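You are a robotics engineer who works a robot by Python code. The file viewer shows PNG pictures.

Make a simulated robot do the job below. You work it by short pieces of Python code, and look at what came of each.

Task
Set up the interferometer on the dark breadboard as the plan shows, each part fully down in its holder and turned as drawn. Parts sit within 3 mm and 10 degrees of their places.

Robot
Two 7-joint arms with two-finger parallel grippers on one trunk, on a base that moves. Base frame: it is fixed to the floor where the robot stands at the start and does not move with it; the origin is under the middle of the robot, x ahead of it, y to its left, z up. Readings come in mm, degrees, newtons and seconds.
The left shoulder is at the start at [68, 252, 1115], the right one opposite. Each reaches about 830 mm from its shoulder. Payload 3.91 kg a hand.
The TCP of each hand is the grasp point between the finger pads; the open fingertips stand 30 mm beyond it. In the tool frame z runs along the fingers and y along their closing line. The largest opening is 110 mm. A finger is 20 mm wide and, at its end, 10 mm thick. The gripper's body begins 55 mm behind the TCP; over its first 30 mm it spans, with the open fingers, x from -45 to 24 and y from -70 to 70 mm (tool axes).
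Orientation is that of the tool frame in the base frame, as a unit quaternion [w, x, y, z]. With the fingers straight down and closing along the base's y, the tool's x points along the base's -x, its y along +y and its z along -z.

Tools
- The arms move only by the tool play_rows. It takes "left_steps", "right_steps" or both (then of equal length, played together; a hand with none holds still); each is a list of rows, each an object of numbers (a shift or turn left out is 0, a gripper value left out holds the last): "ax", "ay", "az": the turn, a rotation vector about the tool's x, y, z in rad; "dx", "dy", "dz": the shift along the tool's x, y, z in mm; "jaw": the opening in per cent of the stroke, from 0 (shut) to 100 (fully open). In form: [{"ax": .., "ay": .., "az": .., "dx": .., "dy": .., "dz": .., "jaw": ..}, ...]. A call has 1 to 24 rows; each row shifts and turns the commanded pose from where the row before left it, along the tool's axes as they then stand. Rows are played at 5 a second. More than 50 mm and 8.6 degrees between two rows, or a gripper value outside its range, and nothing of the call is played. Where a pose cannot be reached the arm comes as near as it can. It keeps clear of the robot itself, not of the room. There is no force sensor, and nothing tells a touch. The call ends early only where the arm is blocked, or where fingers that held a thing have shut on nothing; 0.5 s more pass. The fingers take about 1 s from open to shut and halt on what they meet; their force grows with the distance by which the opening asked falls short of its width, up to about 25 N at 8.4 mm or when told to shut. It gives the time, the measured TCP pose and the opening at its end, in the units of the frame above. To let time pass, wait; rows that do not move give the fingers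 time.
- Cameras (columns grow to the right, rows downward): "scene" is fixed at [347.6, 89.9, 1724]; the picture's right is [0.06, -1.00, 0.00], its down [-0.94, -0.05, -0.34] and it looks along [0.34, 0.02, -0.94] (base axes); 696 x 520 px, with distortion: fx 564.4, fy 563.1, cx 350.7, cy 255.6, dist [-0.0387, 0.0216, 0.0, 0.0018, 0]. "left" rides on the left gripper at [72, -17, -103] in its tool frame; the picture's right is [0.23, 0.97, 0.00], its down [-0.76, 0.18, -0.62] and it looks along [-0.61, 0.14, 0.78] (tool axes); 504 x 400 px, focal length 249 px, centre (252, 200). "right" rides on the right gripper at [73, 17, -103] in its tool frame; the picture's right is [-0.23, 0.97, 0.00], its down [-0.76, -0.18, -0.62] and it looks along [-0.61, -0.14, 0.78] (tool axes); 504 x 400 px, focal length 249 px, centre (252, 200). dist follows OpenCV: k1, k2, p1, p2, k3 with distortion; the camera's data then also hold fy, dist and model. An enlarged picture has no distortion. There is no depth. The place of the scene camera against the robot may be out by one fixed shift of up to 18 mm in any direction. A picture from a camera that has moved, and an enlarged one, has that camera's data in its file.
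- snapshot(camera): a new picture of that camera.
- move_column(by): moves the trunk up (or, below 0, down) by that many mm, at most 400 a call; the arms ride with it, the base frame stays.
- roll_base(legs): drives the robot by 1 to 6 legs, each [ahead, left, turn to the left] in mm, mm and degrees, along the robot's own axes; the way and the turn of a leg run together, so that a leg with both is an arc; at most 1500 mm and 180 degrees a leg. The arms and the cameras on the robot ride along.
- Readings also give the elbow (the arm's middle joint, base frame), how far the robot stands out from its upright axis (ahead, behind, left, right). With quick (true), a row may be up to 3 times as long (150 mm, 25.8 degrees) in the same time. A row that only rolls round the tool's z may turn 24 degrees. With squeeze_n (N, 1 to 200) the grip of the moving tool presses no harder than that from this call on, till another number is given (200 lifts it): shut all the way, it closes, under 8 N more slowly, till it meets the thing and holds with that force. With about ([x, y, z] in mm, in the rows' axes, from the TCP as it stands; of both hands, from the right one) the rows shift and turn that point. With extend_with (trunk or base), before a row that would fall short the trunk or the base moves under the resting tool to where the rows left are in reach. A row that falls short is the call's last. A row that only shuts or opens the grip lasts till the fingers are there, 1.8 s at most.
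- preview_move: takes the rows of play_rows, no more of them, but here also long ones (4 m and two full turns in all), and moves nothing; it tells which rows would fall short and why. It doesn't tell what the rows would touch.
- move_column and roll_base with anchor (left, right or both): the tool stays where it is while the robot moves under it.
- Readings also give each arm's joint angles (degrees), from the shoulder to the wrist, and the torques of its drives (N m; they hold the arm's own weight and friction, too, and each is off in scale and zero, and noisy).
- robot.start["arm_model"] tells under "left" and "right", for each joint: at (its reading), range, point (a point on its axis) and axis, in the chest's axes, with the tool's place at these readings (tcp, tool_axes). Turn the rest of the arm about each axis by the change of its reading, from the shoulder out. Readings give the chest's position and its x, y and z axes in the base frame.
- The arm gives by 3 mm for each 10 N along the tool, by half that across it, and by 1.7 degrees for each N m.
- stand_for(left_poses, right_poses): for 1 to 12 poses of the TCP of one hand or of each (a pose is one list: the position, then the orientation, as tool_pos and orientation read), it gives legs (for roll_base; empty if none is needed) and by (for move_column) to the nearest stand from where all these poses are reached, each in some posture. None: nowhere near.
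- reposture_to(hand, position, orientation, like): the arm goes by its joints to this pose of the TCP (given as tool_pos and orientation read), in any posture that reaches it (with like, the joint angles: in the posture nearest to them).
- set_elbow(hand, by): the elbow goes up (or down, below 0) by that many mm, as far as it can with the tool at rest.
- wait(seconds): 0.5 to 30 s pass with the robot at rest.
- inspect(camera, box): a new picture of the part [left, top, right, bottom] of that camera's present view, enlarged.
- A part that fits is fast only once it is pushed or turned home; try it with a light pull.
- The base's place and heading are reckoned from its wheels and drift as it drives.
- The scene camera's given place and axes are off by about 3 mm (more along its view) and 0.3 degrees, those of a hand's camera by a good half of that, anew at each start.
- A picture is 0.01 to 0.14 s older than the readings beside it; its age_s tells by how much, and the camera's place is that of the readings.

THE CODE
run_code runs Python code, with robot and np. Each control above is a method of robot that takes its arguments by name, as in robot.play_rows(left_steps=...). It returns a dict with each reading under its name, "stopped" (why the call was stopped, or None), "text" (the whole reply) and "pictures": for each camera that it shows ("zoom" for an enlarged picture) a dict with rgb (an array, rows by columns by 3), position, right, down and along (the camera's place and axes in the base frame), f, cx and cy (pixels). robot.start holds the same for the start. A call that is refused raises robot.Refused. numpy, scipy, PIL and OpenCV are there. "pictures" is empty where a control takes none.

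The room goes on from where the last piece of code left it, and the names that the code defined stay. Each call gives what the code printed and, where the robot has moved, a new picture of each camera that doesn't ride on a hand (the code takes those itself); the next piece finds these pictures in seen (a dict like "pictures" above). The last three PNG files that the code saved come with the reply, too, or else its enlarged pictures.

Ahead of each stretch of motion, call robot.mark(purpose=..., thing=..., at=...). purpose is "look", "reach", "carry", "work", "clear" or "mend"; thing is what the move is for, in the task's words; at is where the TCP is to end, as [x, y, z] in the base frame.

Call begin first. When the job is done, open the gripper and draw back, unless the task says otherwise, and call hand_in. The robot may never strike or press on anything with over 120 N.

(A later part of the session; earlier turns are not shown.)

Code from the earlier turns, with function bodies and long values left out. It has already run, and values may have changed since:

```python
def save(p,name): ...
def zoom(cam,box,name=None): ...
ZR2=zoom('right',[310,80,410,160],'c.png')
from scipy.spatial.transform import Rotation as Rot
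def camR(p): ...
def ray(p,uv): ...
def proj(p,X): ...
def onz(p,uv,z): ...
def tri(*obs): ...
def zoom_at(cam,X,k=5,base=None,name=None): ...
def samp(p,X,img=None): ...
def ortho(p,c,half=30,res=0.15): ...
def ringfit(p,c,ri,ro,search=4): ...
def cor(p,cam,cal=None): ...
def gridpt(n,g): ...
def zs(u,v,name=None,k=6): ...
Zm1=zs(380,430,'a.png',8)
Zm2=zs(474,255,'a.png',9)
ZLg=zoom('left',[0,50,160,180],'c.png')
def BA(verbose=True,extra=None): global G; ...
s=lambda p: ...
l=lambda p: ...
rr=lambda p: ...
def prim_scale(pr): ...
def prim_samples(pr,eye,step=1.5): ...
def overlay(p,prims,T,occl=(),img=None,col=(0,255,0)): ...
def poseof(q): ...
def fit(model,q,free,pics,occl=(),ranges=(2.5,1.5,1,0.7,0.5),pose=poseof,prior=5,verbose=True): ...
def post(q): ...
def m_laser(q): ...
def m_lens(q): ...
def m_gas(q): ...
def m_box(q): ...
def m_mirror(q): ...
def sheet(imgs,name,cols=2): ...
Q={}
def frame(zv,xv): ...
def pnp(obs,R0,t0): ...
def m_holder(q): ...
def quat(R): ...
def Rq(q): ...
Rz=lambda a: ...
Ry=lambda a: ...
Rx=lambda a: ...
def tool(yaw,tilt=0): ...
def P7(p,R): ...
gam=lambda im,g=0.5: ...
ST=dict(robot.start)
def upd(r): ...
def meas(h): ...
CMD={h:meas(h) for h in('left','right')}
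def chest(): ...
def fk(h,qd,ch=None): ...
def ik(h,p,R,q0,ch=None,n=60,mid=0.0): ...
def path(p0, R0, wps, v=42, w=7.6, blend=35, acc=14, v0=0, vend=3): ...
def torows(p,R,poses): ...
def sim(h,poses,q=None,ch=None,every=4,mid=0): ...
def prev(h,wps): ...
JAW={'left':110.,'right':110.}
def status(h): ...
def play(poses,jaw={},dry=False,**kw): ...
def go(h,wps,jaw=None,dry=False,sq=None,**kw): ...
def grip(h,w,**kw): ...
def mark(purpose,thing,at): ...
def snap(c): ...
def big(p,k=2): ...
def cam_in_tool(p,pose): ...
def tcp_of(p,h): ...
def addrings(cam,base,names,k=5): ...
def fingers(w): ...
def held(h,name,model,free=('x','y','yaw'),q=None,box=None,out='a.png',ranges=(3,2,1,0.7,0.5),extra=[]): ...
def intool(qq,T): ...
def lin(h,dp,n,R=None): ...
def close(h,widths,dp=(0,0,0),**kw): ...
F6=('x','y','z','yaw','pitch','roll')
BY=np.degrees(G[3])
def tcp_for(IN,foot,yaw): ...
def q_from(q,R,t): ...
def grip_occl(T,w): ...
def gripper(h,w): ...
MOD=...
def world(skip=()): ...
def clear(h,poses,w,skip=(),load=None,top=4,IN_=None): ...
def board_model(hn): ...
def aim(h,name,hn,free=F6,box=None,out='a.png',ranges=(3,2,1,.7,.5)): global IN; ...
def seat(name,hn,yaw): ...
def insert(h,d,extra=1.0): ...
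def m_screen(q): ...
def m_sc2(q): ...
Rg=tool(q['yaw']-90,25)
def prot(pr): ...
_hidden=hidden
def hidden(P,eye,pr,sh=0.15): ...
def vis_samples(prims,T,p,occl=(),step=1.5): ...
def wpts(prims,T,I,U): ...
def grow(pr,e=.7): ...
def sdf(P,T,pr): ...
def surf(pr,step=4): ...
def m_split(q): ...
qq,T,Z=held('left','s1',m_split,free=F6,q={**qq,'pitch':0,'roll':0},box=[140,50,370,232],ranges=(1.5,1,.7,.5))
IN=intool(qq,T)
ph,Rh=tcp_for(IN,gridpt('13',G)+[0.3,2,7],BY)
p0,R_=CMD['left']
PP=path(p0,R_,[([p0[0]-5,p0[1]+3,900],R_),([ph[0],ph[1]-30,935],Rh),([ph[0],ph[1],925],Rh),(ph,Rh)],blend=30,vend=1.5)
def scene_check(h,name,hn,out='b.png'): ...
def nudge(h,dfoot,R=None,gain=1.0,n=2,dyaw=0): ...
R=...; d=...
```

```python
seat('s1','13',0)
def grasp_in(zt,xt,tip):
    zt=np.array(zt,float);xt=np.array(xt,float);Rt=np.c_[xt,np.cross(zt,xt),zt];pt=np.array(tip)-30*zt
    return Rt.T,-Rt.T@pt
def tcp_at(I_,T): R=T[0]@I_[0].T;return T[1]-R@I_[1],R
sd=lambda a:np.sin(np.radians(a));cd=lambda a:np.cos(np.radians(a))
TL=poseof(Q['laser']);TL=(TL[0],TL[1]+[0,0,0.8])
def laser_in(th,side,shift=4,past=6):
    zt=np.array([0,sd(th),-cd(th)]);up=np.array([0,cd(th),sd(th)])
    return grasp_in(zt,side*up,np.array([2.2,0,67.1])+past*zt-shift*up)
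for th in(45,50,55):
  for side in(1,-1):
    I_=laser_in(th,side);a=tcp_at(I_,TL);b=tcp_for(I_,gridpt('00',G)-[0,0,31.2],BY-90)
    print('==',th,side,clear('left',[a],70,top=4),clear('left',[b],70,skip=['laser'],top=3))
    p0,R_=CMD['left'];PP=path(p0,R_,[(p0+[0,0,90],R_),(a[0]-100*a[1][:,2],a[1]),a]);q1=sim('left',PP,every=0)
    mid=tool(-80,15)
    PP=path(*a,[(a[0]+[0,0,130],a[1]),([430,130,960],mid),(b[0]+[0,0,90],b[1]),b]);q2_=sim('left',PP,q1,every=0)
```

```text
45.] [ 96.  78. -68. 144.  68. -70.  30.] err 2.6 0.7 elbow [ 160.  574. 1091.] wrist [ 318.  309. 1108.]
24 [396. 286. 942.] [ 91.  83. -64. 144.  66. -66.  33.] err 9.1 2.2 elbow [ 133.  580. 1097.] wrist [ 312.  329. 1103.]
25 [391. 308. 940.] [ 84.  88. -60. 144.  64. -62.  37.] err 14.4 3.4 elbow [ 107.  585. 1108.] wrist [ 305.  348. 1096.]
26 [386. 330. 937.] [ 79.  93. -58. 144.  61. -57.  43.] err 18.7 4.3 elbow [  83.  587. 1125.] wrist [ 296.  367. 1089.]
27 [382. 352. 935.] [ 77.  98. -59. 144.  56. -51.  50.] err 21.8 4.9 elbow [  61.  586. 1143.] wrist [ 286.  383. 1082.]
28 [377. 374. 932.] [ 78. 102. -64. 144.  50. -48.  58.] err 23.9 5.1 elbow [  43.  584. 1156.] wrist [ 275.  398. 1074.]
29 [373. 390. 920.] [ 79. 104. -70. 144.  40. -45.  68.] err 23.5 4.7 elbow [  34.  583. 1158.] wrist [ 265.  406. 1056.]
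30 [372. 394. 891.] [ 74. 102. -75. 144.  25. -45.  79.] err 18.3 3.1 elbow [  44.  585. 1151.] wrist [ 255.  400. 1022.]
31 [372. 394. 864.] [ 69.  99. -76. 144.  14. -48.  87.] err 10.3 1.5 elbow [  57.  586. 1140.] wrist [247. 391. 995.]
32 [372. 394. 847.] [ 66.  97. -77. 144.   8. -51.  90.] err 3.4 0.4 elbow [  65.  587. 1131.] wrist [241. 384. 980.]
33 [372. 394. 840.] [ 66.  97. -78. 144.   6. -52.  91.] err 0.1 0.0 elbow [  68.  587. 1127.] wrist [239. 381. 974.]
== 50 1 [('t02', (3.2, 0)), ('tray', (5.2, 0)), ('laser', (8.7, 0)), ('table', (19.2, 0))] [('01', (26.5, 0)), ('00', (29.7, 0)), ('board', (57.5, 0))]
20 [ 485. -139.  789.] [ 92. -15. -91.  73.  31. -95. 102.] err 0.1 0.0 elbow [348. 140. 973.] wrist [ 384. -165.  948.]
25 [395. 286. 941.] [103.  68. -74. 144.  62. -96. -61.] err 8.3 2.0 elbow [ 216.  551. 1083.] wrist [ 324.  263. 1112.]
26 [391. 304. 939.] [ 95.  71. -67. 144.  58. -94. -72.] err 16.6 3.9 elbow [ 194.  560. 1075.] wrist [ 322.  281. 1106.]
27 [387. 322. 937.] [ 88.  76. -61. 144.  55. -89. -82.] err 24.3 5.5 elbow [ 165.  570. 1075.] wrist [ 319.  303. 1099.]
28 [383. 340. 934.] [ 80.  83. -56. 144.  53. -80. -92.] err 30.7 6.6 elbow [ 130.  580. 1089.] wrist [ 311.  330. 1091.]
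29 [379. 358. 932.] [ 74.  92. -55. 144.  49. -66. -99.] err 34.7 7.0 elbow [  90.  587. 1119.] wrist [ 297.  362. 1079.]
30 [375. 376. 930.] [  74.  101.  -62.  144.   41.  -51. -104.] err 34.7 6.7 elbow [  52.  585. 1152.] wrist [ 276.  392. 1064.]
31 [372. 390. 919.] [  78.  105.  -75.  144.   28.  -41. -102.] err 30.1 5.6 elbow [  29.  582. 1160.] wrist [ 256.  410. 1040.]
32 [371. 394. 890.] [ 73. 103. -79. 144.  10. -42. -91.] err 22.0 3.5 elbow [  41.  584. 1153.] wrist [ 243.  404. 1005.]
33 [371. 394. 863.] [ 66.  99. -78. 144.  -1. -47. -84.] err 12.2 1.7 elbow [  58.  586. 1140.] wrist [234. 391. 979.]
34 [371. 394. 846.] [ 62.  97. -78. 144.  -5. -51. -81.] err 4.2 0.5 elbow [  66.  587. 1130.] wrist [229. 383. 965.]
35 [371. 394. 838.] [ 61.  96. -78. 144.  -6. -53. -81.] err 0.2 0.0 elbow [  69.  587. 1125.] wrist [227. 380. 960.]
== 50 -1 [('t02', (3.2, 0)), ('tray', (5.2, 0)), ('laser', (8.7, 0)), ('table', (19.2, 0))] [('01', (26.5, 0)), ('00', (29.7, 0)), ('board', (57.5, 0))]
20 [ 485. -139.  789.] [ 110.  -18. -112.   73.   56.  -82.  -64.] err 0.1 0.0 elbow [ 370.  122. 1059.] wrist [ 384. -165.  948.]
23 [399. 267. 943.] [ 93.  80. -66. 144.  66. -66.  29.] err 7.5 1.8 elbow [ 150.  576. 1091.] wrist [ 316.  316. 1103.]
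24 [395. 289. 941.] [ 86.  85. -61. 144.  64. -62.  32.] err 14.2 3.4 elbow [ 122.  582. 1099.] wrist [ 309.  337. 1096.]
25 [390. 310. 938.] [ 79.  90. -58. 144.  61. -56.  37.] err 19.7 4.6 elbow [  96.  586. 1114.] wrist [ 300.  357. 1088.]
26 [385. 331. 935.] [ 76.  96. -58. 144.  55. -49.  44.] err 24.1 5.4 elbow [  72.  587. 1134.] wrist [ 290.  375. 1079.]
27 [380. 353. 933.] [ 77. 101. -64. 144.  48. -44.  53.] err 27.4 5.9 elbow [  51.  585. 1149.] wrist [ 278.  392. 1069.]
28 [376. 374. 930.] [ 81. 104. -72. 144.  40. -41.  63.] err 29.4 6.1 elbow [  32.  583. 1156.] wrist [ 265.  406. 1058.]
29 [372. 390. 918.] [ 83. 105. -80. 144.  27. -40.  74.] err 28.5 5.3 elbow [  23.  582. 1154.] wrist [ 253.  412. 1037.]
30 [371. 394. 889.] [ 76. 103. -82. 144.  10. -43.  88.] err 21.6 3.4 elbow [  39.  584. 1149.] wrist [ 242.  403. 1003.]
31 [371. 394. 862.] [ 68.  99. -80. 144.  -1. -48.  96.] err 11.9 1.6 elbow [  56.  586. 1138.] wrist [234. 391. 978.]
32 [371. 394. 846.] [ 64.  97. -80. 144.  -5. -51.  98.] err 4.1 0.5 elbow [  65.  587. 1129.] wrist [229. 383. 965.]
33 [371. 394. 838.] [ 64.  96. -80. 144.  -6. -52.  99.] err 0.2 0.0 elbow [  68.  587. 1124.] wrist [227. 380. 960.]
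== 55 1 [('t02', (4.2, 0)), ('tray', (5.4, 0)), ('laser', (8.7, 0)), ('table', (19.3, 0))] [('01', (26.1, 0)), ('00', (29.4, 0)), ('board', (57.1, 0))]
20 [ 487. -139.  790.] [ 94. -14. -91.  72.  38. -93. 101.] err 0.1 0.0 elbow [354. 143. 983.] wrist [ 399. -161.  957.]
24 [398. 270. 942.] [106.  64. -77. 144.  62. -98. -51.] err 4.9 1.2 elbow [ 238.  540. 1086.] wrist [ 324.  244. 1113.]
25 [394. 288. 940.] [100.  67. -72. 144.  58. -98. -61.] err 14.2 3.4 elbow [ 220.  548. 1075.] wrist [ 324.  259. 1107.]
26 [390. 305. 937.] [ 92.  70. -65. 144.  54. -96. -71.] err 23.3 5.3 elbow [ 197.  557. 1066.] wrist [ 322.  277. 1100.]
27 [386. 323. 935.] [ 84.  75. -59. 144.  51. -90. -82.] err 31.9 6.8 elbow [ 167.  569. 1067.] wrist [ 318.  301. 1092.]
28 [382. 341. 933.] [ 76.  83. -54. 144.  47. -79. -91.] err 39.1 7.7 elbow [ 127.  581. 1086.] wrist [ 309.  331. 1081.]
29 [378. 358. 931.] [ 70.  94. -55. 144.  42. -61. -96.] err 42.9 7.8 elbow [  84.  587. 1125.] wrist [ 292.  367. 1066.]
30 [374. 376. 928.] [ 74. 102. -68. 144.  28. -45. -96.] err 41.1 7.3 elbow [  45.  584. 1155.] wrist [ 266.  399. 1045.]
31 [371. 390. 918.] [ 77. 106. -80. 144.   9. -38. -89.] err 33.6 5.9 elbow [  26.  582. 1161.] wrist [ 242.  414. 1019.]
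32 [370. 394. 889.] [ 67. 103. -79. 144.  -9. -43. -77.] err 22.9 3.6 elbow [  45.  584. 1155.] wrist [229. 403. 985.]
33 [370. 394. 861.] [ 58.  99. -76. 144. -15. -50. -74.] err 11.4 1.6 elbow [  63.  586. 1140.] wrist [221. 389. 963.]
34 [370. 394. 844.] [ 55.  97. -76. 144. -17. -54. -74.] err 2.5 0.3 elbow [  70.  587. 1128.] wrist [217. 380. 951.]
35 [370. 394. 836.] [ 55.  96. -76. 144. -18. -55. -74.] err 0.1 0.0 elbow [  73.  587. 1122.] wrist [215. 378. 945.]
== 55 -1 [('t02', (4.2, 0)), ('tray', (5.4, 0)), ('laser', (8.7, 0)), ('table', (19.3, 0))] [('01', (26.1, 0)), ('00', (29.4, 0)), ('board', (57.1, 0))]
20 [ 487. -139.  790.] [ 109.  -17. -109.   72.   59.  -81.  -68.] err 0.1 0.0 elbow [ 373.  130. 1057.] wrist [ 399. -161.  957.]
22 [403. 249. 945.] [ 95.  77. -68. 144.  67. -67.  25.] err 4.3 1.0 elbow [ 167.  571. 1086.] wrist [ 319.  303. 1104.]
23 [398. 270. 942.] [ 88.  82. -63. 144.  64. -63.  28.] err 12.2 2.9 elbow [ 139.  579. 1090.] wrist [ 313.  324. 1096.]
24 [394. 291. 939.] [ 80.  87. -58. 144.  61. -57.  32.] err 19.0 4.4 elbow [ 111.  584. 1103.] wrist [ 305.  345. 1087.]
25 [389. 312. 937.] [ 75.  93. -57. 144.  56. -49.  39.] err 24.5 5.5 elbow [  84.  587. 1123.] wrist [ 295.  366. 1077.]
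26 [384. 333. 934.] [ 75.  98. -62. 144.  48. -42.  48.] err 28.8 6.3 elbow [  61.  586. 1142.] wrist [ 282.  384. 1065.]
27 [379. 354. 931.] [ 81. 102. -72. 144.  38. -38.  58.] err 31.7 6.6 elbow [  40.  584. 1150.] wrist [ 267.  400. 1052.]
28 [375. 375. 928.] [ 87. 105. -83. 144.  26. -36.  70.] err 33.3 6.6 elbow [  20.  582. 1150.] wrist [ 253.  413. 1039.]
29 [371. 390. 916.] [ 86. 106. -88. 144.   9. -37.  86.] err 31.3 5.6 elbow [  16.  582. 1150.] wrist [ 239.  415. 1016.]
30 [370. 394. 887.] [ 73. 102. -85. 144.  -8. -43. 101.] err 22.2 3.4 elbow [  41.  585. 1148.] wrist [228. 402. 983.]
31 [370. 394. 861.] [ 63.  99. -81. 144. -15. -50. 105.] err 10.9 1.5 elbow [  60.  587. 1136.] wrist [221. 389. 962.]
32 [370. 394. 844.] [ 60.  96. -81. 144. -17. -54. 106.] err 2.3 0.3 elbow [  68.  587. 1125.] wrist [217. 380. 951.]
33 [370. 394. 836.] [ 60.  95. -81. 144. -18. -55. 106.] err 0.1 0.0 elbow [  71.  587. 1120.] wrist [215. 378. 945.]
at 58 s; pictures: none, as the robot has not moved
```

```python
def sim(h,poses,q=None,ch=None,mid=0,tag=''):
    q=np.array(ST[h+'_joint angles'] if q is None else q,float);E=[];QQ=[]
    for p,R in poses:
        q,e,ea,pts=ik(h,p,R,q,ch,mid=mid);E.append(e+ea);QQ.append(q)
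    print(tag,len(poses),'rows maxerr %.1f@%d'%(max(E),np.argmax(E)),'end',q.round(),'min',np.min(QQ,0).round(),'max',np.max(QQ,0).round(),'elbow',pts[3].round(),'wrist',pts[5].round())
    return q
Zm1b=zs(380,430,None,8)
q=fit(m_mirror,Q['m1'],list(F6),[s(Zm1),rr(ZR2)],ranges=(1.5,1,.7,.5))
Q['m1']=fit(m_mirror,q,['x','y','yaw'],[s(Zm1b)],ranges=(1.5,1,.7,.5))
TM=poseof(Q['m1']);print(TM)
def mirror_in(th,side,s_=1,tip=(-12,0,64)):
    zt=np.array([s_*sd(th),0,-cd(th)]);up=np.array([s_*cd(th),0,sd(th)])
    return grasp_in(zt,side*up,tip)
for th in(35,45,55):
  for side in(1,-1):
    I_=mirror_in(th,side);a=tcp_at(I_,TM);b=tcp_for(I_,gridpt('03',G)-[0,0,31.2],BY+45)
    print('==',th,side,clear('left',[a],54,top=4),clear('left',[b],56,skip=['m1'],top=3))
    p0,R_=CMD['left'];PP=path(p0,R_,[(p0+[0,0,90],R_),(a[0]-60*a[1][:,2],a[1]),a]);q1=sim('left',PP)
    PP=path(*a,[(a[0]+[0,0,100],a[1]),(b[0]+[0,0,70],b[1]),b]);q2_=sim('left',PP,q1)
```

```text
{'x': 393.93, 'y': 11.29, 'z': 753.61, 'yaw': 0.19, 'pitch': 1.24, 'roll': -1.39} med 0.093 675
{'x': 393.37, 'y': 11.13, 'yaw': -0.09} med 0.088 365
(array([[ 0.5 , -0.86, -0.14],
       [ 0.07, -0.13,  0.99],
       [-0.86, -0.5 ,  0.  ]]), array([393.37,  11.13, 753.61]))
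== 35 1 [('table', (-4.0, 0)), ('m1', (5.3, 0)), ('board', (11.7, 0)), ('tray', (17.0, 0))] [('03', (35.0, 0)), ('s1', (35.4, 0)), ('02', (60.3, 0))]
 13 rows maxerr 0.1@8 end [ 57.  58. -75. 129.  22. -22. -12.] min [ 57.  52. -79. 108.  22. -72. -33.] max [101.  70. -74. 137.  93. -19. -12.] elbow [173. 519. 944.] wrist [289. 243. 873.]
 20 rows maxerr 2.0@6 end [ 111.   24. -105.  127.   58. -112.  -25.] min [  58.   24. -105.  127.   23. -115.  -27.] max [116.  62. -73. 144.  68. -23. -10.] elbow [ 379.  365. 1066.] wrist [ 327.   67. 1003.]
== 35 -1 [('table', (-1.1, 0)), ('m1', (5.3, 0)), ('03', (8.8, 0)), ('tray', (17.0, 0))] [('03', (35.0, 0)), ('s1', (35.4, 0)), ('02', (60.3, 0))]
 29 rows maxerr 0.2@21 end [ 48.  56. -64. 129.  32. -25. 155.] min [ 47.  52. -86. 108.  32. -74. -33.] max [103.  71. -63. 136. 108. -14. 155.] elbow [150. 513. 924.] wrist [289. 243. 873.]
 20 rows maxerr 1.9@6 end [ 111.   24. -105.  127.   58. -112.  155.] min [  48.   24. -105.  127.   32. -115.  150.] max [116.  59. -59. 144.  68. -26. 160.] elbow [ 379.  365. 1066.] wrist [ 327.   67. 1003.]
== 45 1 [('table', (-0.2, 0)), ('m1', (5.3, 0)), ('tray', (17.9, 0)), ('t00', (27.4, 0))] [('03', (33.5, 0)), ('s1', (36.4, 0)), ('board', (61.9, 0))]
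 12 rows maxerr 0.1@6 end [ 65.  55. -81. 134.  13. -39.  -0.] min [ 65.  52. -81. 108.  13. -72. -33.] max [101.  67. -75. 143.  92. -39.  -0.] elbow [198. 510. 946.] wrist [278. 216. 899.]
 20 rows maxerr 12.4@4 end [ 118.   15. -117.  126.   61. -112.  -16.] min [  65.   15. -117.  126.   14. -115.  -24.] max [123.  57. -60. 144.  69. -40.  -0.] elbow [ 396.  315. 1097.] wrist [308.  45. 978.]
== 45 -1 [('table', (-0.2, 0)), ('m1', (5.3, 0)), ('tray', (17.9, 0)), ('03', (25.2, 0))] [('03', (33.5, 0)), ('s1', (36.4, 0)), ('board', (61.9, 0))]
 29 rows maxerr 0.1@28 end [ 50.  53. -65. 134.  21. -42. 166.] min [ 50.  52. -79. 108.  21. -74. -33.] max [103.  69. -63. 143. 100. -29. 167.] elbow [163. 502. 914.] wrist [278. 216. 899.]
 20 rows maxerr 12.4@4 end [ 118.   15. -117.  126.   61. -112.  164.] min [  51.   15. -117.  126.   21. -115.  155.] max [123.  54. -53. 144.  69. -43. 168.] elbow [ 396.  315. 1097.] wrist [308.  44. 978.]
== 55 1 [('table', (1.0, 0)), ('m1', (5.3, 0)), ('tray', (19.1, 0)), ('t00', (27.7, 0))] [('03', (32.2, 0)), ('s1', (37.7, 0)), ('board', (60.8, 0))]
 12 rows maxerr 10.4@7 end [ 57.  48. -71. 137.  15. -59.  -6.] min [ 57.  48. -82. 108.  15. -72. -33.] max [102.  61. -69. 144.  92. -57.  -4.] elbow [192. 483. 908.] wrist [270. 185. 920.]
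 20 rows maxerr 17.5@4 end [ 122.    5. -126.  123.   65. -113.   -7.] min [  58.    5. -126.  123.   16. -115.  -16.] max [129.  49. -58. 144.  72. -60.  -6.] elbow [ 402.  258. 1119.] wrist [292.  25. 949.]
== 55 -1 [('table', (1.0, 0)), ('m1', (5.3, 0)), ('tray', (19.1, 0)), ('t00', (27.7, 0))] [('03', (32.2, 0)), ('s1', (37.7, 0)), ('board', (60.8, 0))]
 29 rows maxerr 16.9@24 end [ 36.  39. -47. 137.  19. -65. 153.] min [ 35.  39. -79. 108.  19. -74. -33.] max [103.  66. -44. 144.  96. -41. 154.] elbow [121. 446. 849.] wrist [270. 185. 920.]
 20 rows maxerr 17.5@4 end [ 121.    6. -125.  123.   64. -114.  172.] min [  36.    6. -125.  123.   20. -115.  153.] max [129.  39. -44. 144.  72. -67. 172.] elbow [ 402.  264. 1111.] wrist [292.  25. 949.]
at 58 s; pictures: 242_zoom.png
```

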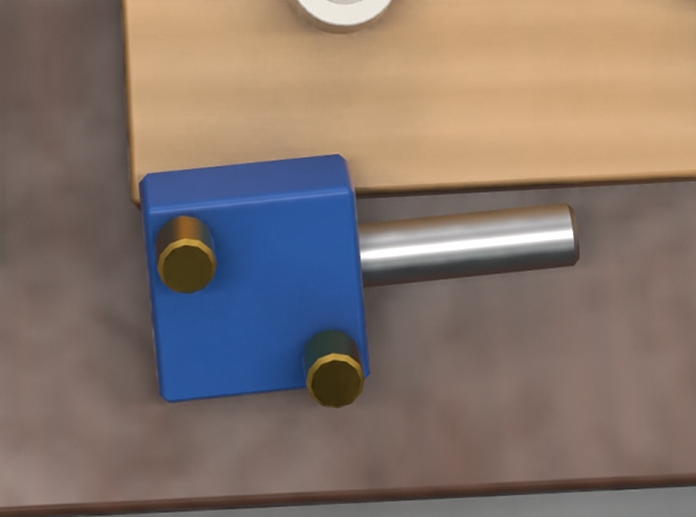

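```python
I_=mirror_in(42,1,tip=(-12,0,59));a=tcp_at(I_,TM);b=tcp_for(I_,gridpt('03',G)+[0,0,7],BY+45)
p0,R_=CMD['left']
PP=path(p0,R_,[(p0+[0,0,70],R_),(a[0]-60*a[1][:,2]+[25,-15,45],a[1]),(a[0]-26*a[1][:,2]+[0,0.7,0.5],a[1])],blend=25,acc=11,vend=1.5);q1=sim('left',PP+[a])
print(clear('left',PP,52,top=6),clear('left',[a],52,top=5))
P2=path(*a,[(a[0]+[5,-8,50],a[1]),(b[0]+[10,-45,45],b[1]),(b[0]+[0,0,35],b[1]),b],blend=20,vend=1.5);sim('left',P2,q1);print(clear('left',P2[1:],44,load='m1',IN_=I_,top=6))
play({'left':PP},dry=True);play({'left':PP+[a]+P2+[(b[0]-[0,0,38],b[1])]},dry=True)
```

```text
14 rows maxerr 0.1@12 end [ 63.  55. -80. 133.  15. -35.  -2.] min [ 63.  52. -80. 108.  15. -71. -33.] max [100.  64. -75. 143.  91. -34.  -2.] elbow [193. 510. 943.] wrist [282. 220. 891.]
[('m1', (7.2, 12)), ('s1', (8.2, 0)), ('table', (15.6, 12)), ('13', (21.9, 0)), ('lens', (22.7, 0)), ('23', (31.5, 0))] [('table', (0.0, 0)), ('m1', (4.3, 0)), ('tray', (17.1, 0)), ('t00', (24.6, 0)), ('board', (27.5, 0))]
 19 rows maxerr 0.2@0 end [ 121.   19. -112.  129.   65. -113.  -18.] min [  64.   13. -112.  124.   16. -115.  -20.] max [124.  56. -79. 141.  73. -36.  -2.] elbow [ 393.  332. 1117.] wrist [ 313.   51. 1019.]
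[('03', (7.0, 17)), ('tray', (23.1, 0)), ('table', (29.3, 0)), ('t00', (29.3, 0)), ('s1', (40.4, 17)), ('board', (43.1, 17))]
13 rows every row is in reach
34 rows every row is in reach
at 58 s; pictures: scene
```

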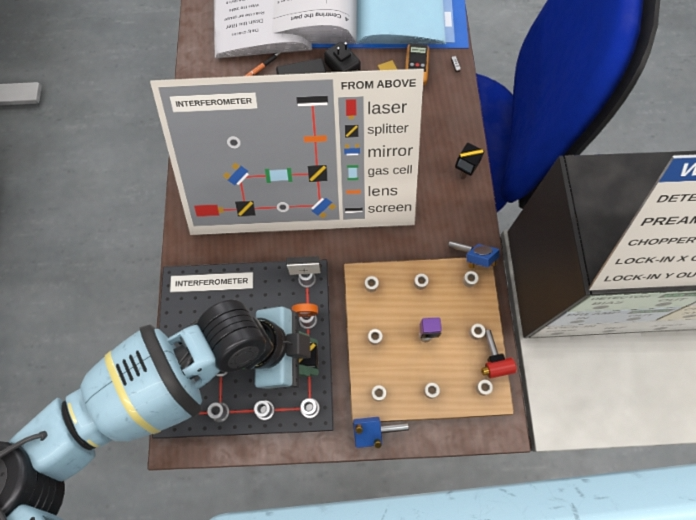

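```python
mark('clear','splitter',CMD['left'][0]+[0,0,70])
close('left',[44,53])
p0,R_=CMD['left']
PP=path(p0,R_,[(p0+[0,0,70],R_),(a[0]-70*a[1][:,2]+[25,-15,40],a[1]),(a[0]-32*a[1][:,2]+[0,0.7,0.5],a[1])],blend=25,acc=10,vend=1.5)
mark('reach','mirror',a[0])
play({'left':PP})
qq,T,Z=held('left','m1',m_mirror,free=('x','y','z'),box=[160,70,344,216])
print('pose err in tool',intool(qq,T)[1]-I_[1],np.degrees(Rot.from_matrix(intool(qq,T)[0]@I_[0].T).as_rotvec()))
```

```text
t 58.7 None
left pos [488.2 183.5 831.6] dev [-0.44 -2.52 -0.92] rot dev [ 0.17 -0.14  0.01] w 52.5 q [ 95.  52. -79. 108.  87. -66. -33.] elbow [277.8, 498.6, 1031.5]
t 61.7 13 rows; chest [50.4, 0.7, 1125.7] [0.1, -1.1, 0.0]
left pos [352.2 111.9 799.9] dev [ 0.61  0.01 -0.51] rot dev [ 0.07 -0.22 -0.12] w 52.5 q [ 63.  62. -79. 138.  15. -34.  -2.] elbow [176.3, 529.4, 968.2]
{'x': 395.2, 'y': 10.11, 'z': 751.65} med 0.138 254
tcp [352.53 112.26 799.04] dev [ 0.94  0.38 -1.37] rot dev [ 0.07 -0.15  0.02]
head in tool [13.58 -0.19 66.64] foot in tool [-31.22  -0.18 116.31]
pose err in tool [-0.66 -0.18 34.43] [ 0.1  -0.05 -0.12]
at 62 s; pictures: scene, a.png
```

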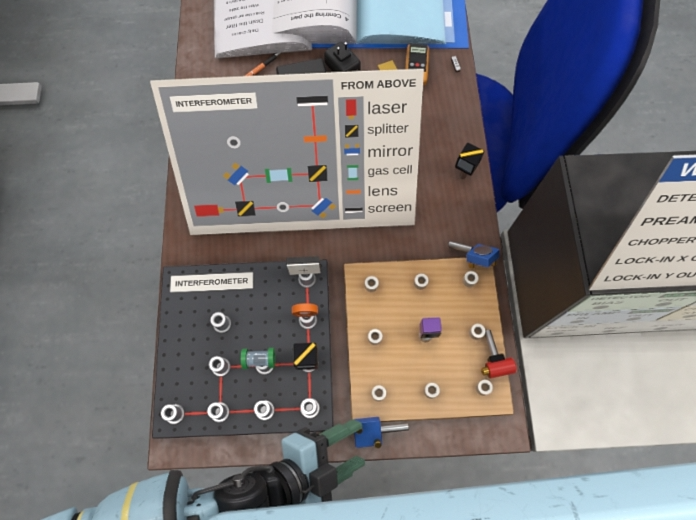

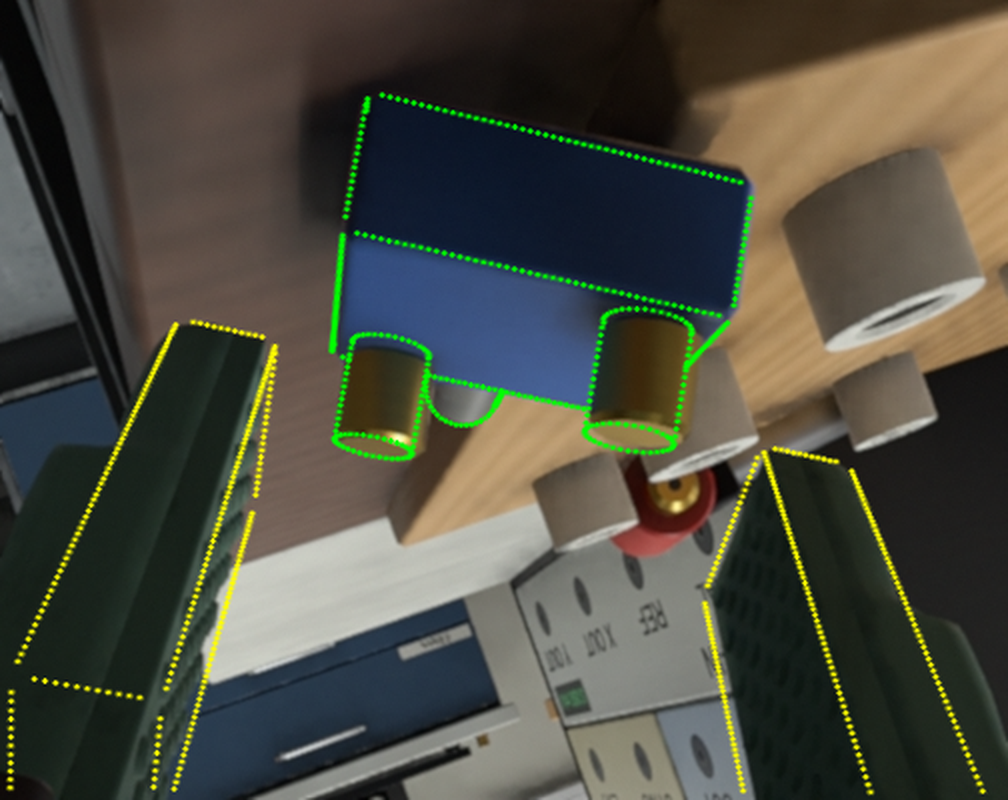

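```python
Zm1L=Z;pL=l(Z);pL['position']=pL['position']-(T[0]-meas('left')[0])/2
pR=rr(ZR2);TR=tcp_of(ZR2,'right');pR['occl']=[(o[0],grow(o[1],1.5)) for o in grip_occl(TR,110)];pR['position']=pR['position']+[-0.3,-0.1,0]
q0={**Q['m1'],'hx':8,'hy':21.7,'hz':21.7,'ox':-5,'kl':11.5,'kr':5.5,'ky':-14,'kz':14,'h':67.1,'pl':45.4,'mt':2,'mr':16}
q0=fit(m_mirror,q0,list(F6),[s(Zm1b),pL,pR],ranges=(1.5,1,.7,.5),prior=1)
q0=fit(m_mirror,q0,list(F6)+['ox','h','hx','hy','hz','kl','kr','ky','kz'],[s(Zm1b),pL,pR],ranges=(1,.7,.5),prior=.7)
qq=fit(m_mirror,q0,['x','y','z'],[l(Z)],ranges=(1.5,1,.7,.5))
print('pose err in tool',intool(qq,T)[1]-I_[1],np.degrees(Rot.from_matrix(intool(qq,T)[0]@I_[0].T).as_rotvec()))
sheet([overlay(p,m_mirror(q0),poseof(q0)) for p in(s(Zm1b),pL,pR)]+[overlay(l(Z),m_mirror(qq),poseof(qq))],'a.png')
R,t=poseof(q0);print('lowest corner',min((t+R@[q0['ox']+q0['hx'],q0['hy'],q0['h']+k*q0['hz']])[2] for k in(-1,1)))
```

```text
{'x': 393.37, 'y': 10.86, 'z': 754.12, 'yaw': -0.09, 'pitch': 2.1, 'roll': -2.13} med 0.15 854
{'x': 393.5, 'y': 11.12, 'z': 753.82, 'yaw': 0.4, 'pitch': 3.23, 'roll': -1.86, 'ox': -3.77, 'h': 66.99, 'hx': 8.3, 'hy': 21.09, 'hz': 21.69, 'kl': 12.26, 'kr': 5.49, 'ky': -14.01, 'kz': 14.08} med 0.107 891
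{'x': 393.85, 'y': 12.23, 'z': 753.71} med 0.193 261
pose err in tool [-0.82 -0.03 31.19] [ 1.08  0.05 -1.99]
lowest corner 739.6611085956444
at 62 s; pictures: a.png
```

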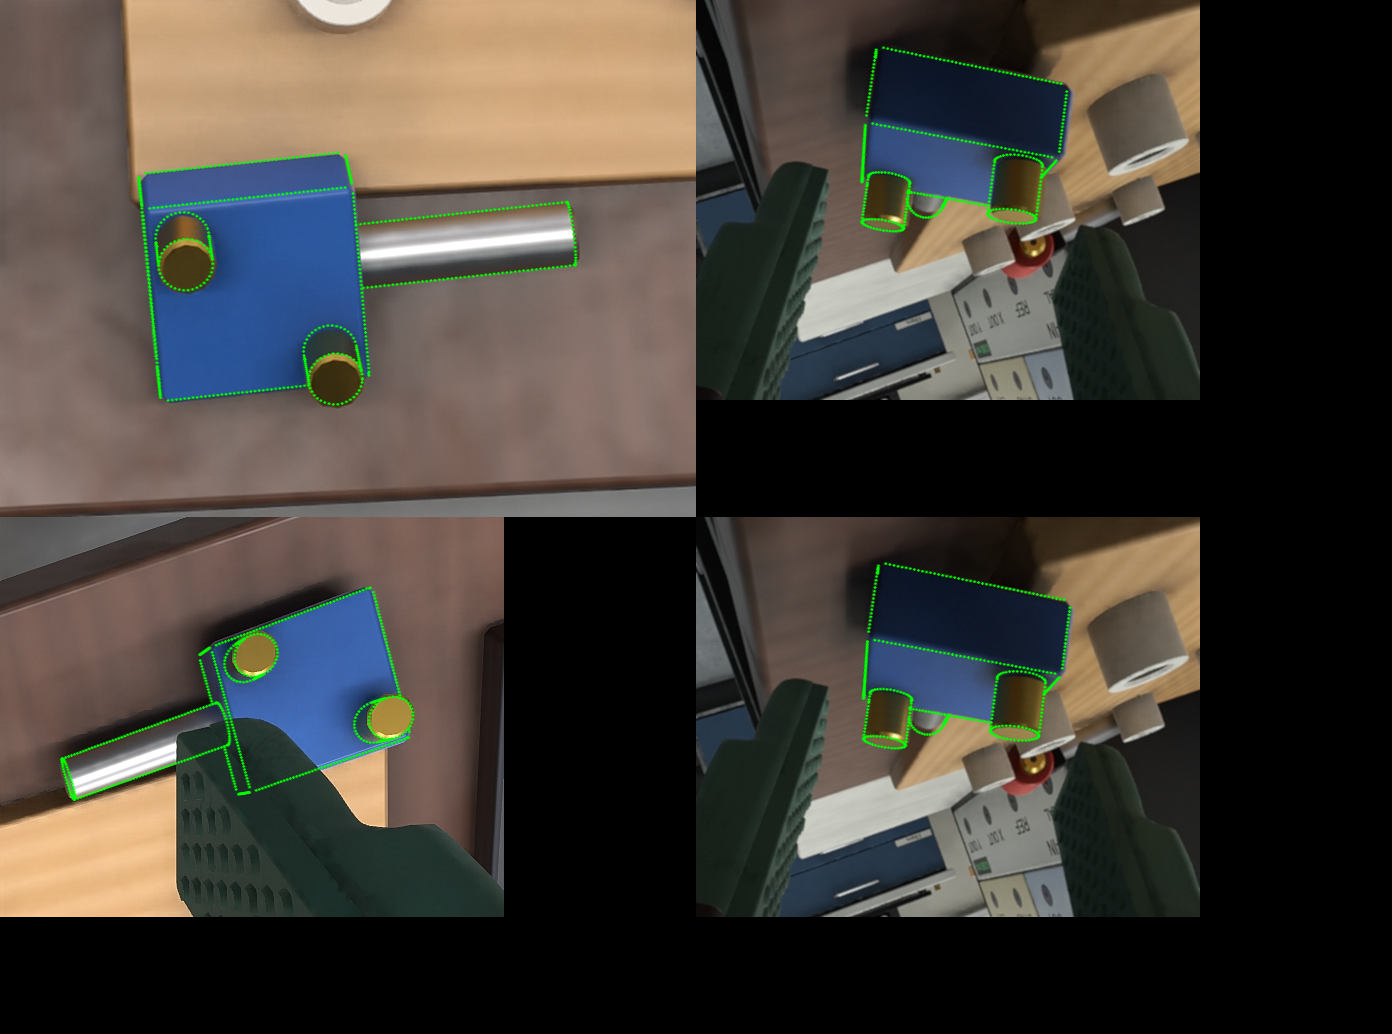

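```python
class RB(tuple): rho=1.5
_ps=prim_samples
def prim_samples(pr,eye,step=1.5):
    u,v=_ps(pr,eye,step)
    if isinstance(pr,RB):
        h=prim_scale(pr);c=np.array(pr[1],float);e=eye-(c+u*h);n=np.cross(e,v);n/=np.linalg.norm(n,axis=1)[:,None]
        sg=np.sign(u)*(1-v);n*=np.sign((n*sg).sum(1))[:,None];sil=((n*sg)>=-1e-9).all(1)
        n=np.where(sil[:,None],n,sg*.7071);front=((e*sg)>0).any(1)
        u=(u-pr.rho*(sg-n)/h)[front];v=v[front]
    return u,v
def hidden(P,eye,pr,sh=0.15):
    if pr[0]=='b' and len(pr)>3: return np.zeros(len(P),bool)
    return _hidden(P,eye,pr,pr.rho*1.01 if isinstance(pr,RB) else sh)
def m_mirror(q): return [post(q),RB(('b',(q['ox'],0,q['h']),(q['hx'],q['hy'],q['hz'])))]+[('c',(q['ox']-q['hx']-q['kl']/2,sg*q['ky'],q['h']+sg*q['kz']),0,q['kr'],q['kl']/2) for sg in(-1,1)]+[('c',(q['ox']+q['hx']+q['mt']/2,0,q['h']),0,q['mr'],q['mt']/2)]
MOD['m1']=MOD['m2']=m_mirror
q0={**q0,'hx':9,'hy':22,'hz':22,'ox':-4,'kl':11,'pl':45}
q0=fit(m_mirror,q0,list(F6),[s(Zm1b),pL,pR],ranges=(1.5,1,.7,.5),prior=1)
q0=fit(m_mirror,q0,list(F6)+['ox','h','hx','hy','hz','kl','kr','ky','kz'],[s(Zm1b),pL,pR],ranges=(1,.7,.5),prior=.7)
qq=fit(m_mirror,q0,['x','y','z'],[l(Z)],ranges=(1.5,1,.7,.5))
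print('pose err in tool',intool(qq,T)[1]-I_[1],np.degrees(Rot.from_matrix(intool(qq,T)[0]@I_[0].T).as_rotvec()))
Zm2b=zs(474,255,None,9)
q2=fit(m_mirror,{**q0,**{k:Q['m2'][k] for k in F6+('R0',)}},list(F6)+['mt','mr'],[s(Zm2),l(ZLg)],prior=2)
q2=fit(m_mirror,q2,['x','y','yaw'],[s(Zm2b)],prior=2)
sheet([overlay(p,m_mirror(q0),poseof(q0)) for p in(s(Zm1b),pL)]+[overlay(s(Zm2b),m_mirror(q2),poseof(q2)),overlay(pR,m_mirror(q0),poseof(q0))],'a.png')
```

```text
{'x': 393.37, 'y': 10.98, 'z': 754.23, 'yaw': 0.1, 'pitch': 2.45, 'roll': -2.03} med 0.147 908
{'x': 393.5, 'y': 10.83, 'z': 753.93, 'yaw': 0.32, 'pitch': 3.01, 'roll': -1.81, 'ox': -3.42, 'h': 67.32, 'hx': 8.63, 'hy': 21.3, 'hz': 21.89, 'kl': 12.14, 'kr': 5.47, 'ky': -14.01, 'kz': 14.09} med 0.137 927
{'x': 393.53, 'y': 12.76, 'z': 753.96} med 0.156 273
pose err in tool [-0.69 -0.11 30.54] [ 0.99  0.02 -1.77]
{'x': 721.89, 'y': -62.39, 'z': 744.38, 'yaw': -0.49, 'pitch': -2.37, 'roll': -0.64, 'mt': 2.15, 'mr': 15.89} med 0.179 673
{'x': 721.19, 'y': -61.33, 'yaw': 0.64} med 0.12 424
at 62 s; pictures: a.png
```

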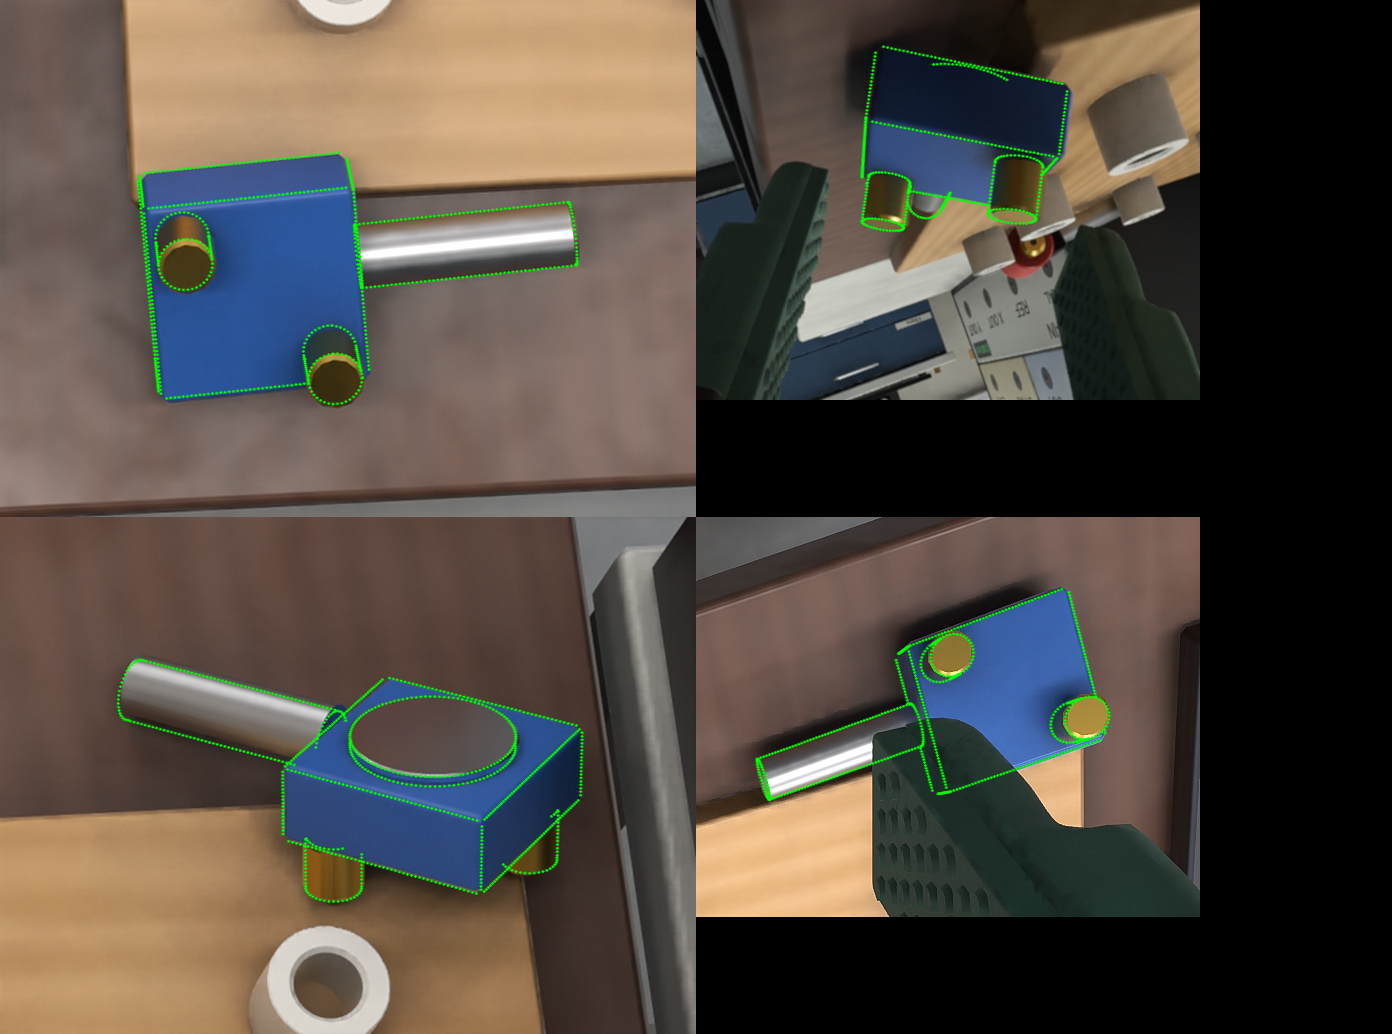

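```python
Q['m1']=q0;Q['m2']=q2;Rg=CMD['left'][1];print(ST['left_joint torques'])
go('left',[(CMD['left'][0]+Rg@[-0.5,0.3,29],Rg)],v=9,acc=4,vend=1.2);print(ST['left_joint torques'])
qq,T,Z=held('left','m1',m_mirror,free=('x','y','z'),box=[160,70,344,216])
I2=intool(qq,T);print('pose err in tool',I2[1]-I_[1],'finger corner in mirror',I2[0].T@(np.array([10,0,30])-I2[1]))
print(clear('left',[meas('left')],52.5),clear('left',[tcp_at(I2,poseof(Q['m1']))],52.5))
Zm1c=zs(365,435,'b.png',7)
```

```text
[7.87, 4.94, 6.47, 5.58, -0.33, 0.71, 0.07]
t 63.2 6 rows; chest [50.4, 0.7, 1125.7] [0.1, -1.1, 0.0]
left pos [363.6  90.6 783.3] dev [-0.87 -1.06 -0.79] rot dev [ 0.07 -0.22 -0.12] w 52.5 q [ 63.  56. -79. 133.  14. -35.  -3.] elbow [189.7, 512.7, 945.6]
[8.82, 4.51, 6.39, 5.82, -0.32, 0.65, 0.02]
{'x': 392.64, 'y': 11.96, 'z': 753.89} med 0.139 258
tcp [363.52  91.54 781.53] dev [-0.94 -0.12 -2.56] rot dev [ 0.16 -0.14 -0.03]
head in tool [13.59  0.51 33.38] foot in tool [-31.48   1.14  83.38]
pose err in tool [-0.92  1.14  1.51] finger corner in mirror [-4.91  0.68 67.43]
[('table', (1.7, 0)), ('m1', (4.2, 0)), ('tray', (19.3, 0)), ('t00', (27.3, 0))] [('table', (0.0, 0)), ('m1', (4.0, 0)), ('tray', (17.5, 0)), ('t00', (26.2, 0))]
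at 63 s; pictures: scene, a.png, b.png
```

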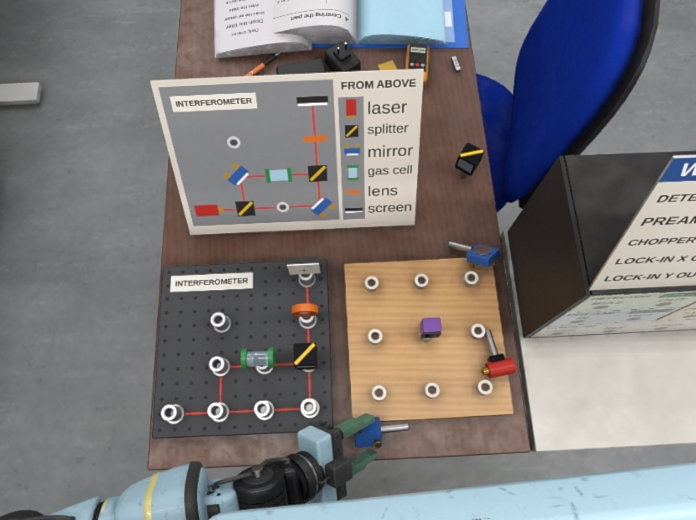

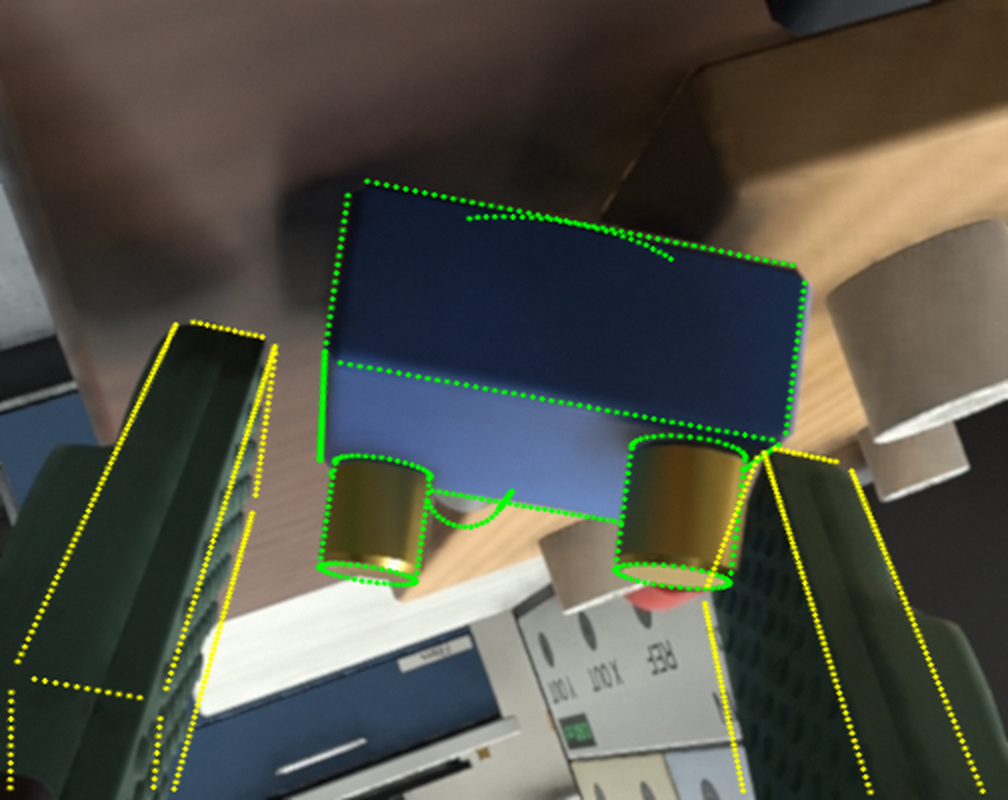

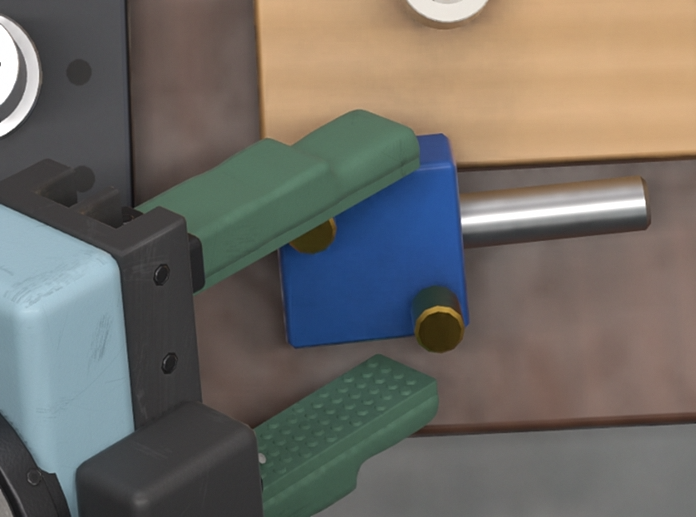

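```python
ps=lin('left',Rg@[0,0.6,3.5],2);rows=torows(*CMD['left'],ps+[ps[-1]])
for r_,w in zip(rows,[47,47,32]): r_['jaw']=w/1.1
r=robot.play_rows(left_steps=rows);upd(r);CMD['left']=ps[-1];JAW['left']=32;print(r['stopped']);status('left');print(ST['left_joint torques'])
qq,T,Z=held('left','m1',m_mirror,free=F6,box=[160,70,344,216])
IN=intool(qq,T);print('finger corner in mirror',IN[0].T@(np.array([10,0,30])-IN[1]),np.degrees(Rot.from_matrix(IN[0]@I_[0].T).as_rotvec()))
Zm1c=zs(365,435,'b.png',7)
```

```text
None
left pos [366.7  88.6 780.5] dev [ 0.18 -0.73 -1.86] rot dev [-0.05 -0.14 -0.1 ] w 43.4 q [ 63.  56. -79. 133.  15. -35.  -3.] elbow [192.3, 512.0, 943.1]
[9.53, 4.41, 6.47, 5.71, -0.19, 0.84, -0.01]
{'x': 394.63, 'y': 12.4, 'z': 754.23, 'yaw': 0.73, 'pitch': 2.36, 'roll': -1.67} med 0.114 244
tcp [367.27  90.46 780.32] dev [ 0.76  1.12 -2.05] rot dev [ 0.16 -0.09 -0.01]
head in tool [12.99 -0.39 30.48] foot in tool [-31.88   0.61  80.65]
finger corner in mirror [-2.55 -0.31 65.68] [ 0.22  0.19 -1.51]
at 65 s; pictures: scene, a.png, b.png
```

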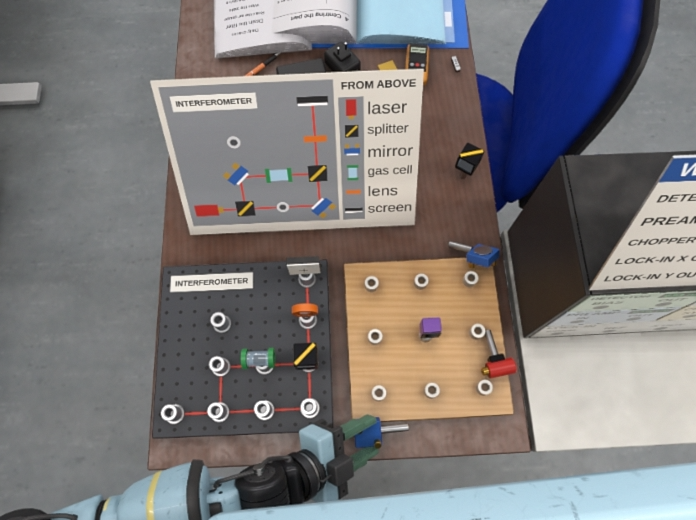

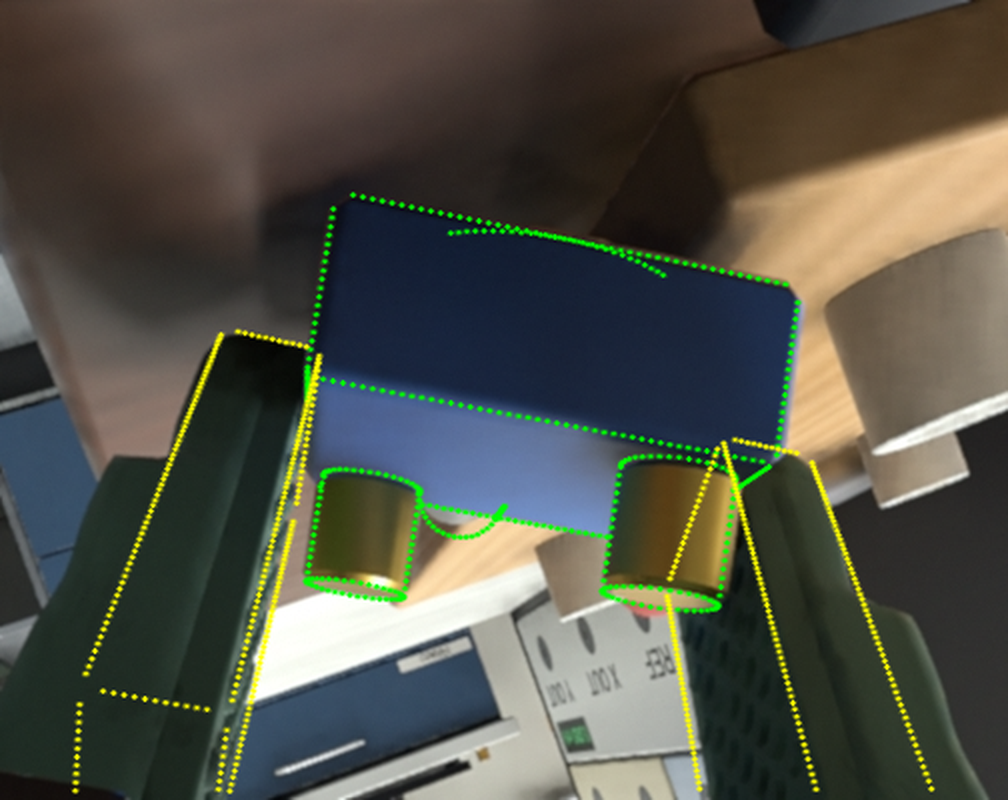

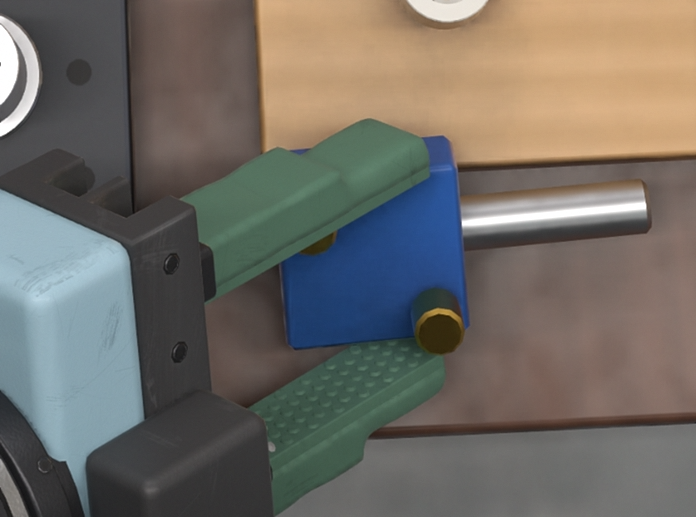

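```python
mark('carry','mirror',tcp_for(IN,gridpt('03',G)-[0,0,31.2],BY+45)[0])
p0,R_=CMD['left']
go('left',[(p0+[4,-8,48],R_)],v=18,acc=8,vend=5)
T=meas('left');qq,T,Z=held('left','m1',m_mirror,free=F6,q=q_from(Q['m1'],T[1]@IN[0],T[0]+T[1]@IN[1]),box=[160,70,344,216])
I2=intool(qq,T);print(I2[1]-IN[1],np.degrees(Rot.from_matrix(I2[0]@IN[0].T).as_rotvec()))
Zm1d=zs(375,435,'b.png',7);Zm1e=Z
```

```text
t 65.9 5 rows; chest [50.5, 0.7, 1125.7] [0.1, -1.1, 0.0]
left pos [372.5  80.3 830.3] dev [ 1.98 -1.03 -0.06] rot dev [ 0.15 -0.1  -0.05] w 43.4 q [ 69.  56. -78. 138.  22. -42.  -3.] elbow [207.6, 507.7, 954.1]
{'x': 398.93, 'y': 4.31, 'z': 803.36, 'yaw': -0.45, 'pitch': -0.29, 'roll': -0.27} med 0.124 246
tcp [372.16  82.65 829.  ] dev [ 1.64  1.31 -1.36] rot dev [ 0.13 -0.13 -0.02]
head in tool [12.82 -0.4  30.55] foot in tool [-32.47   0.26  80.35]
[-0.59 -0.34 -0.31] [ 0.06 -0.48  0.35]
at 66 s; pictures: scene, a.png, b.png
```

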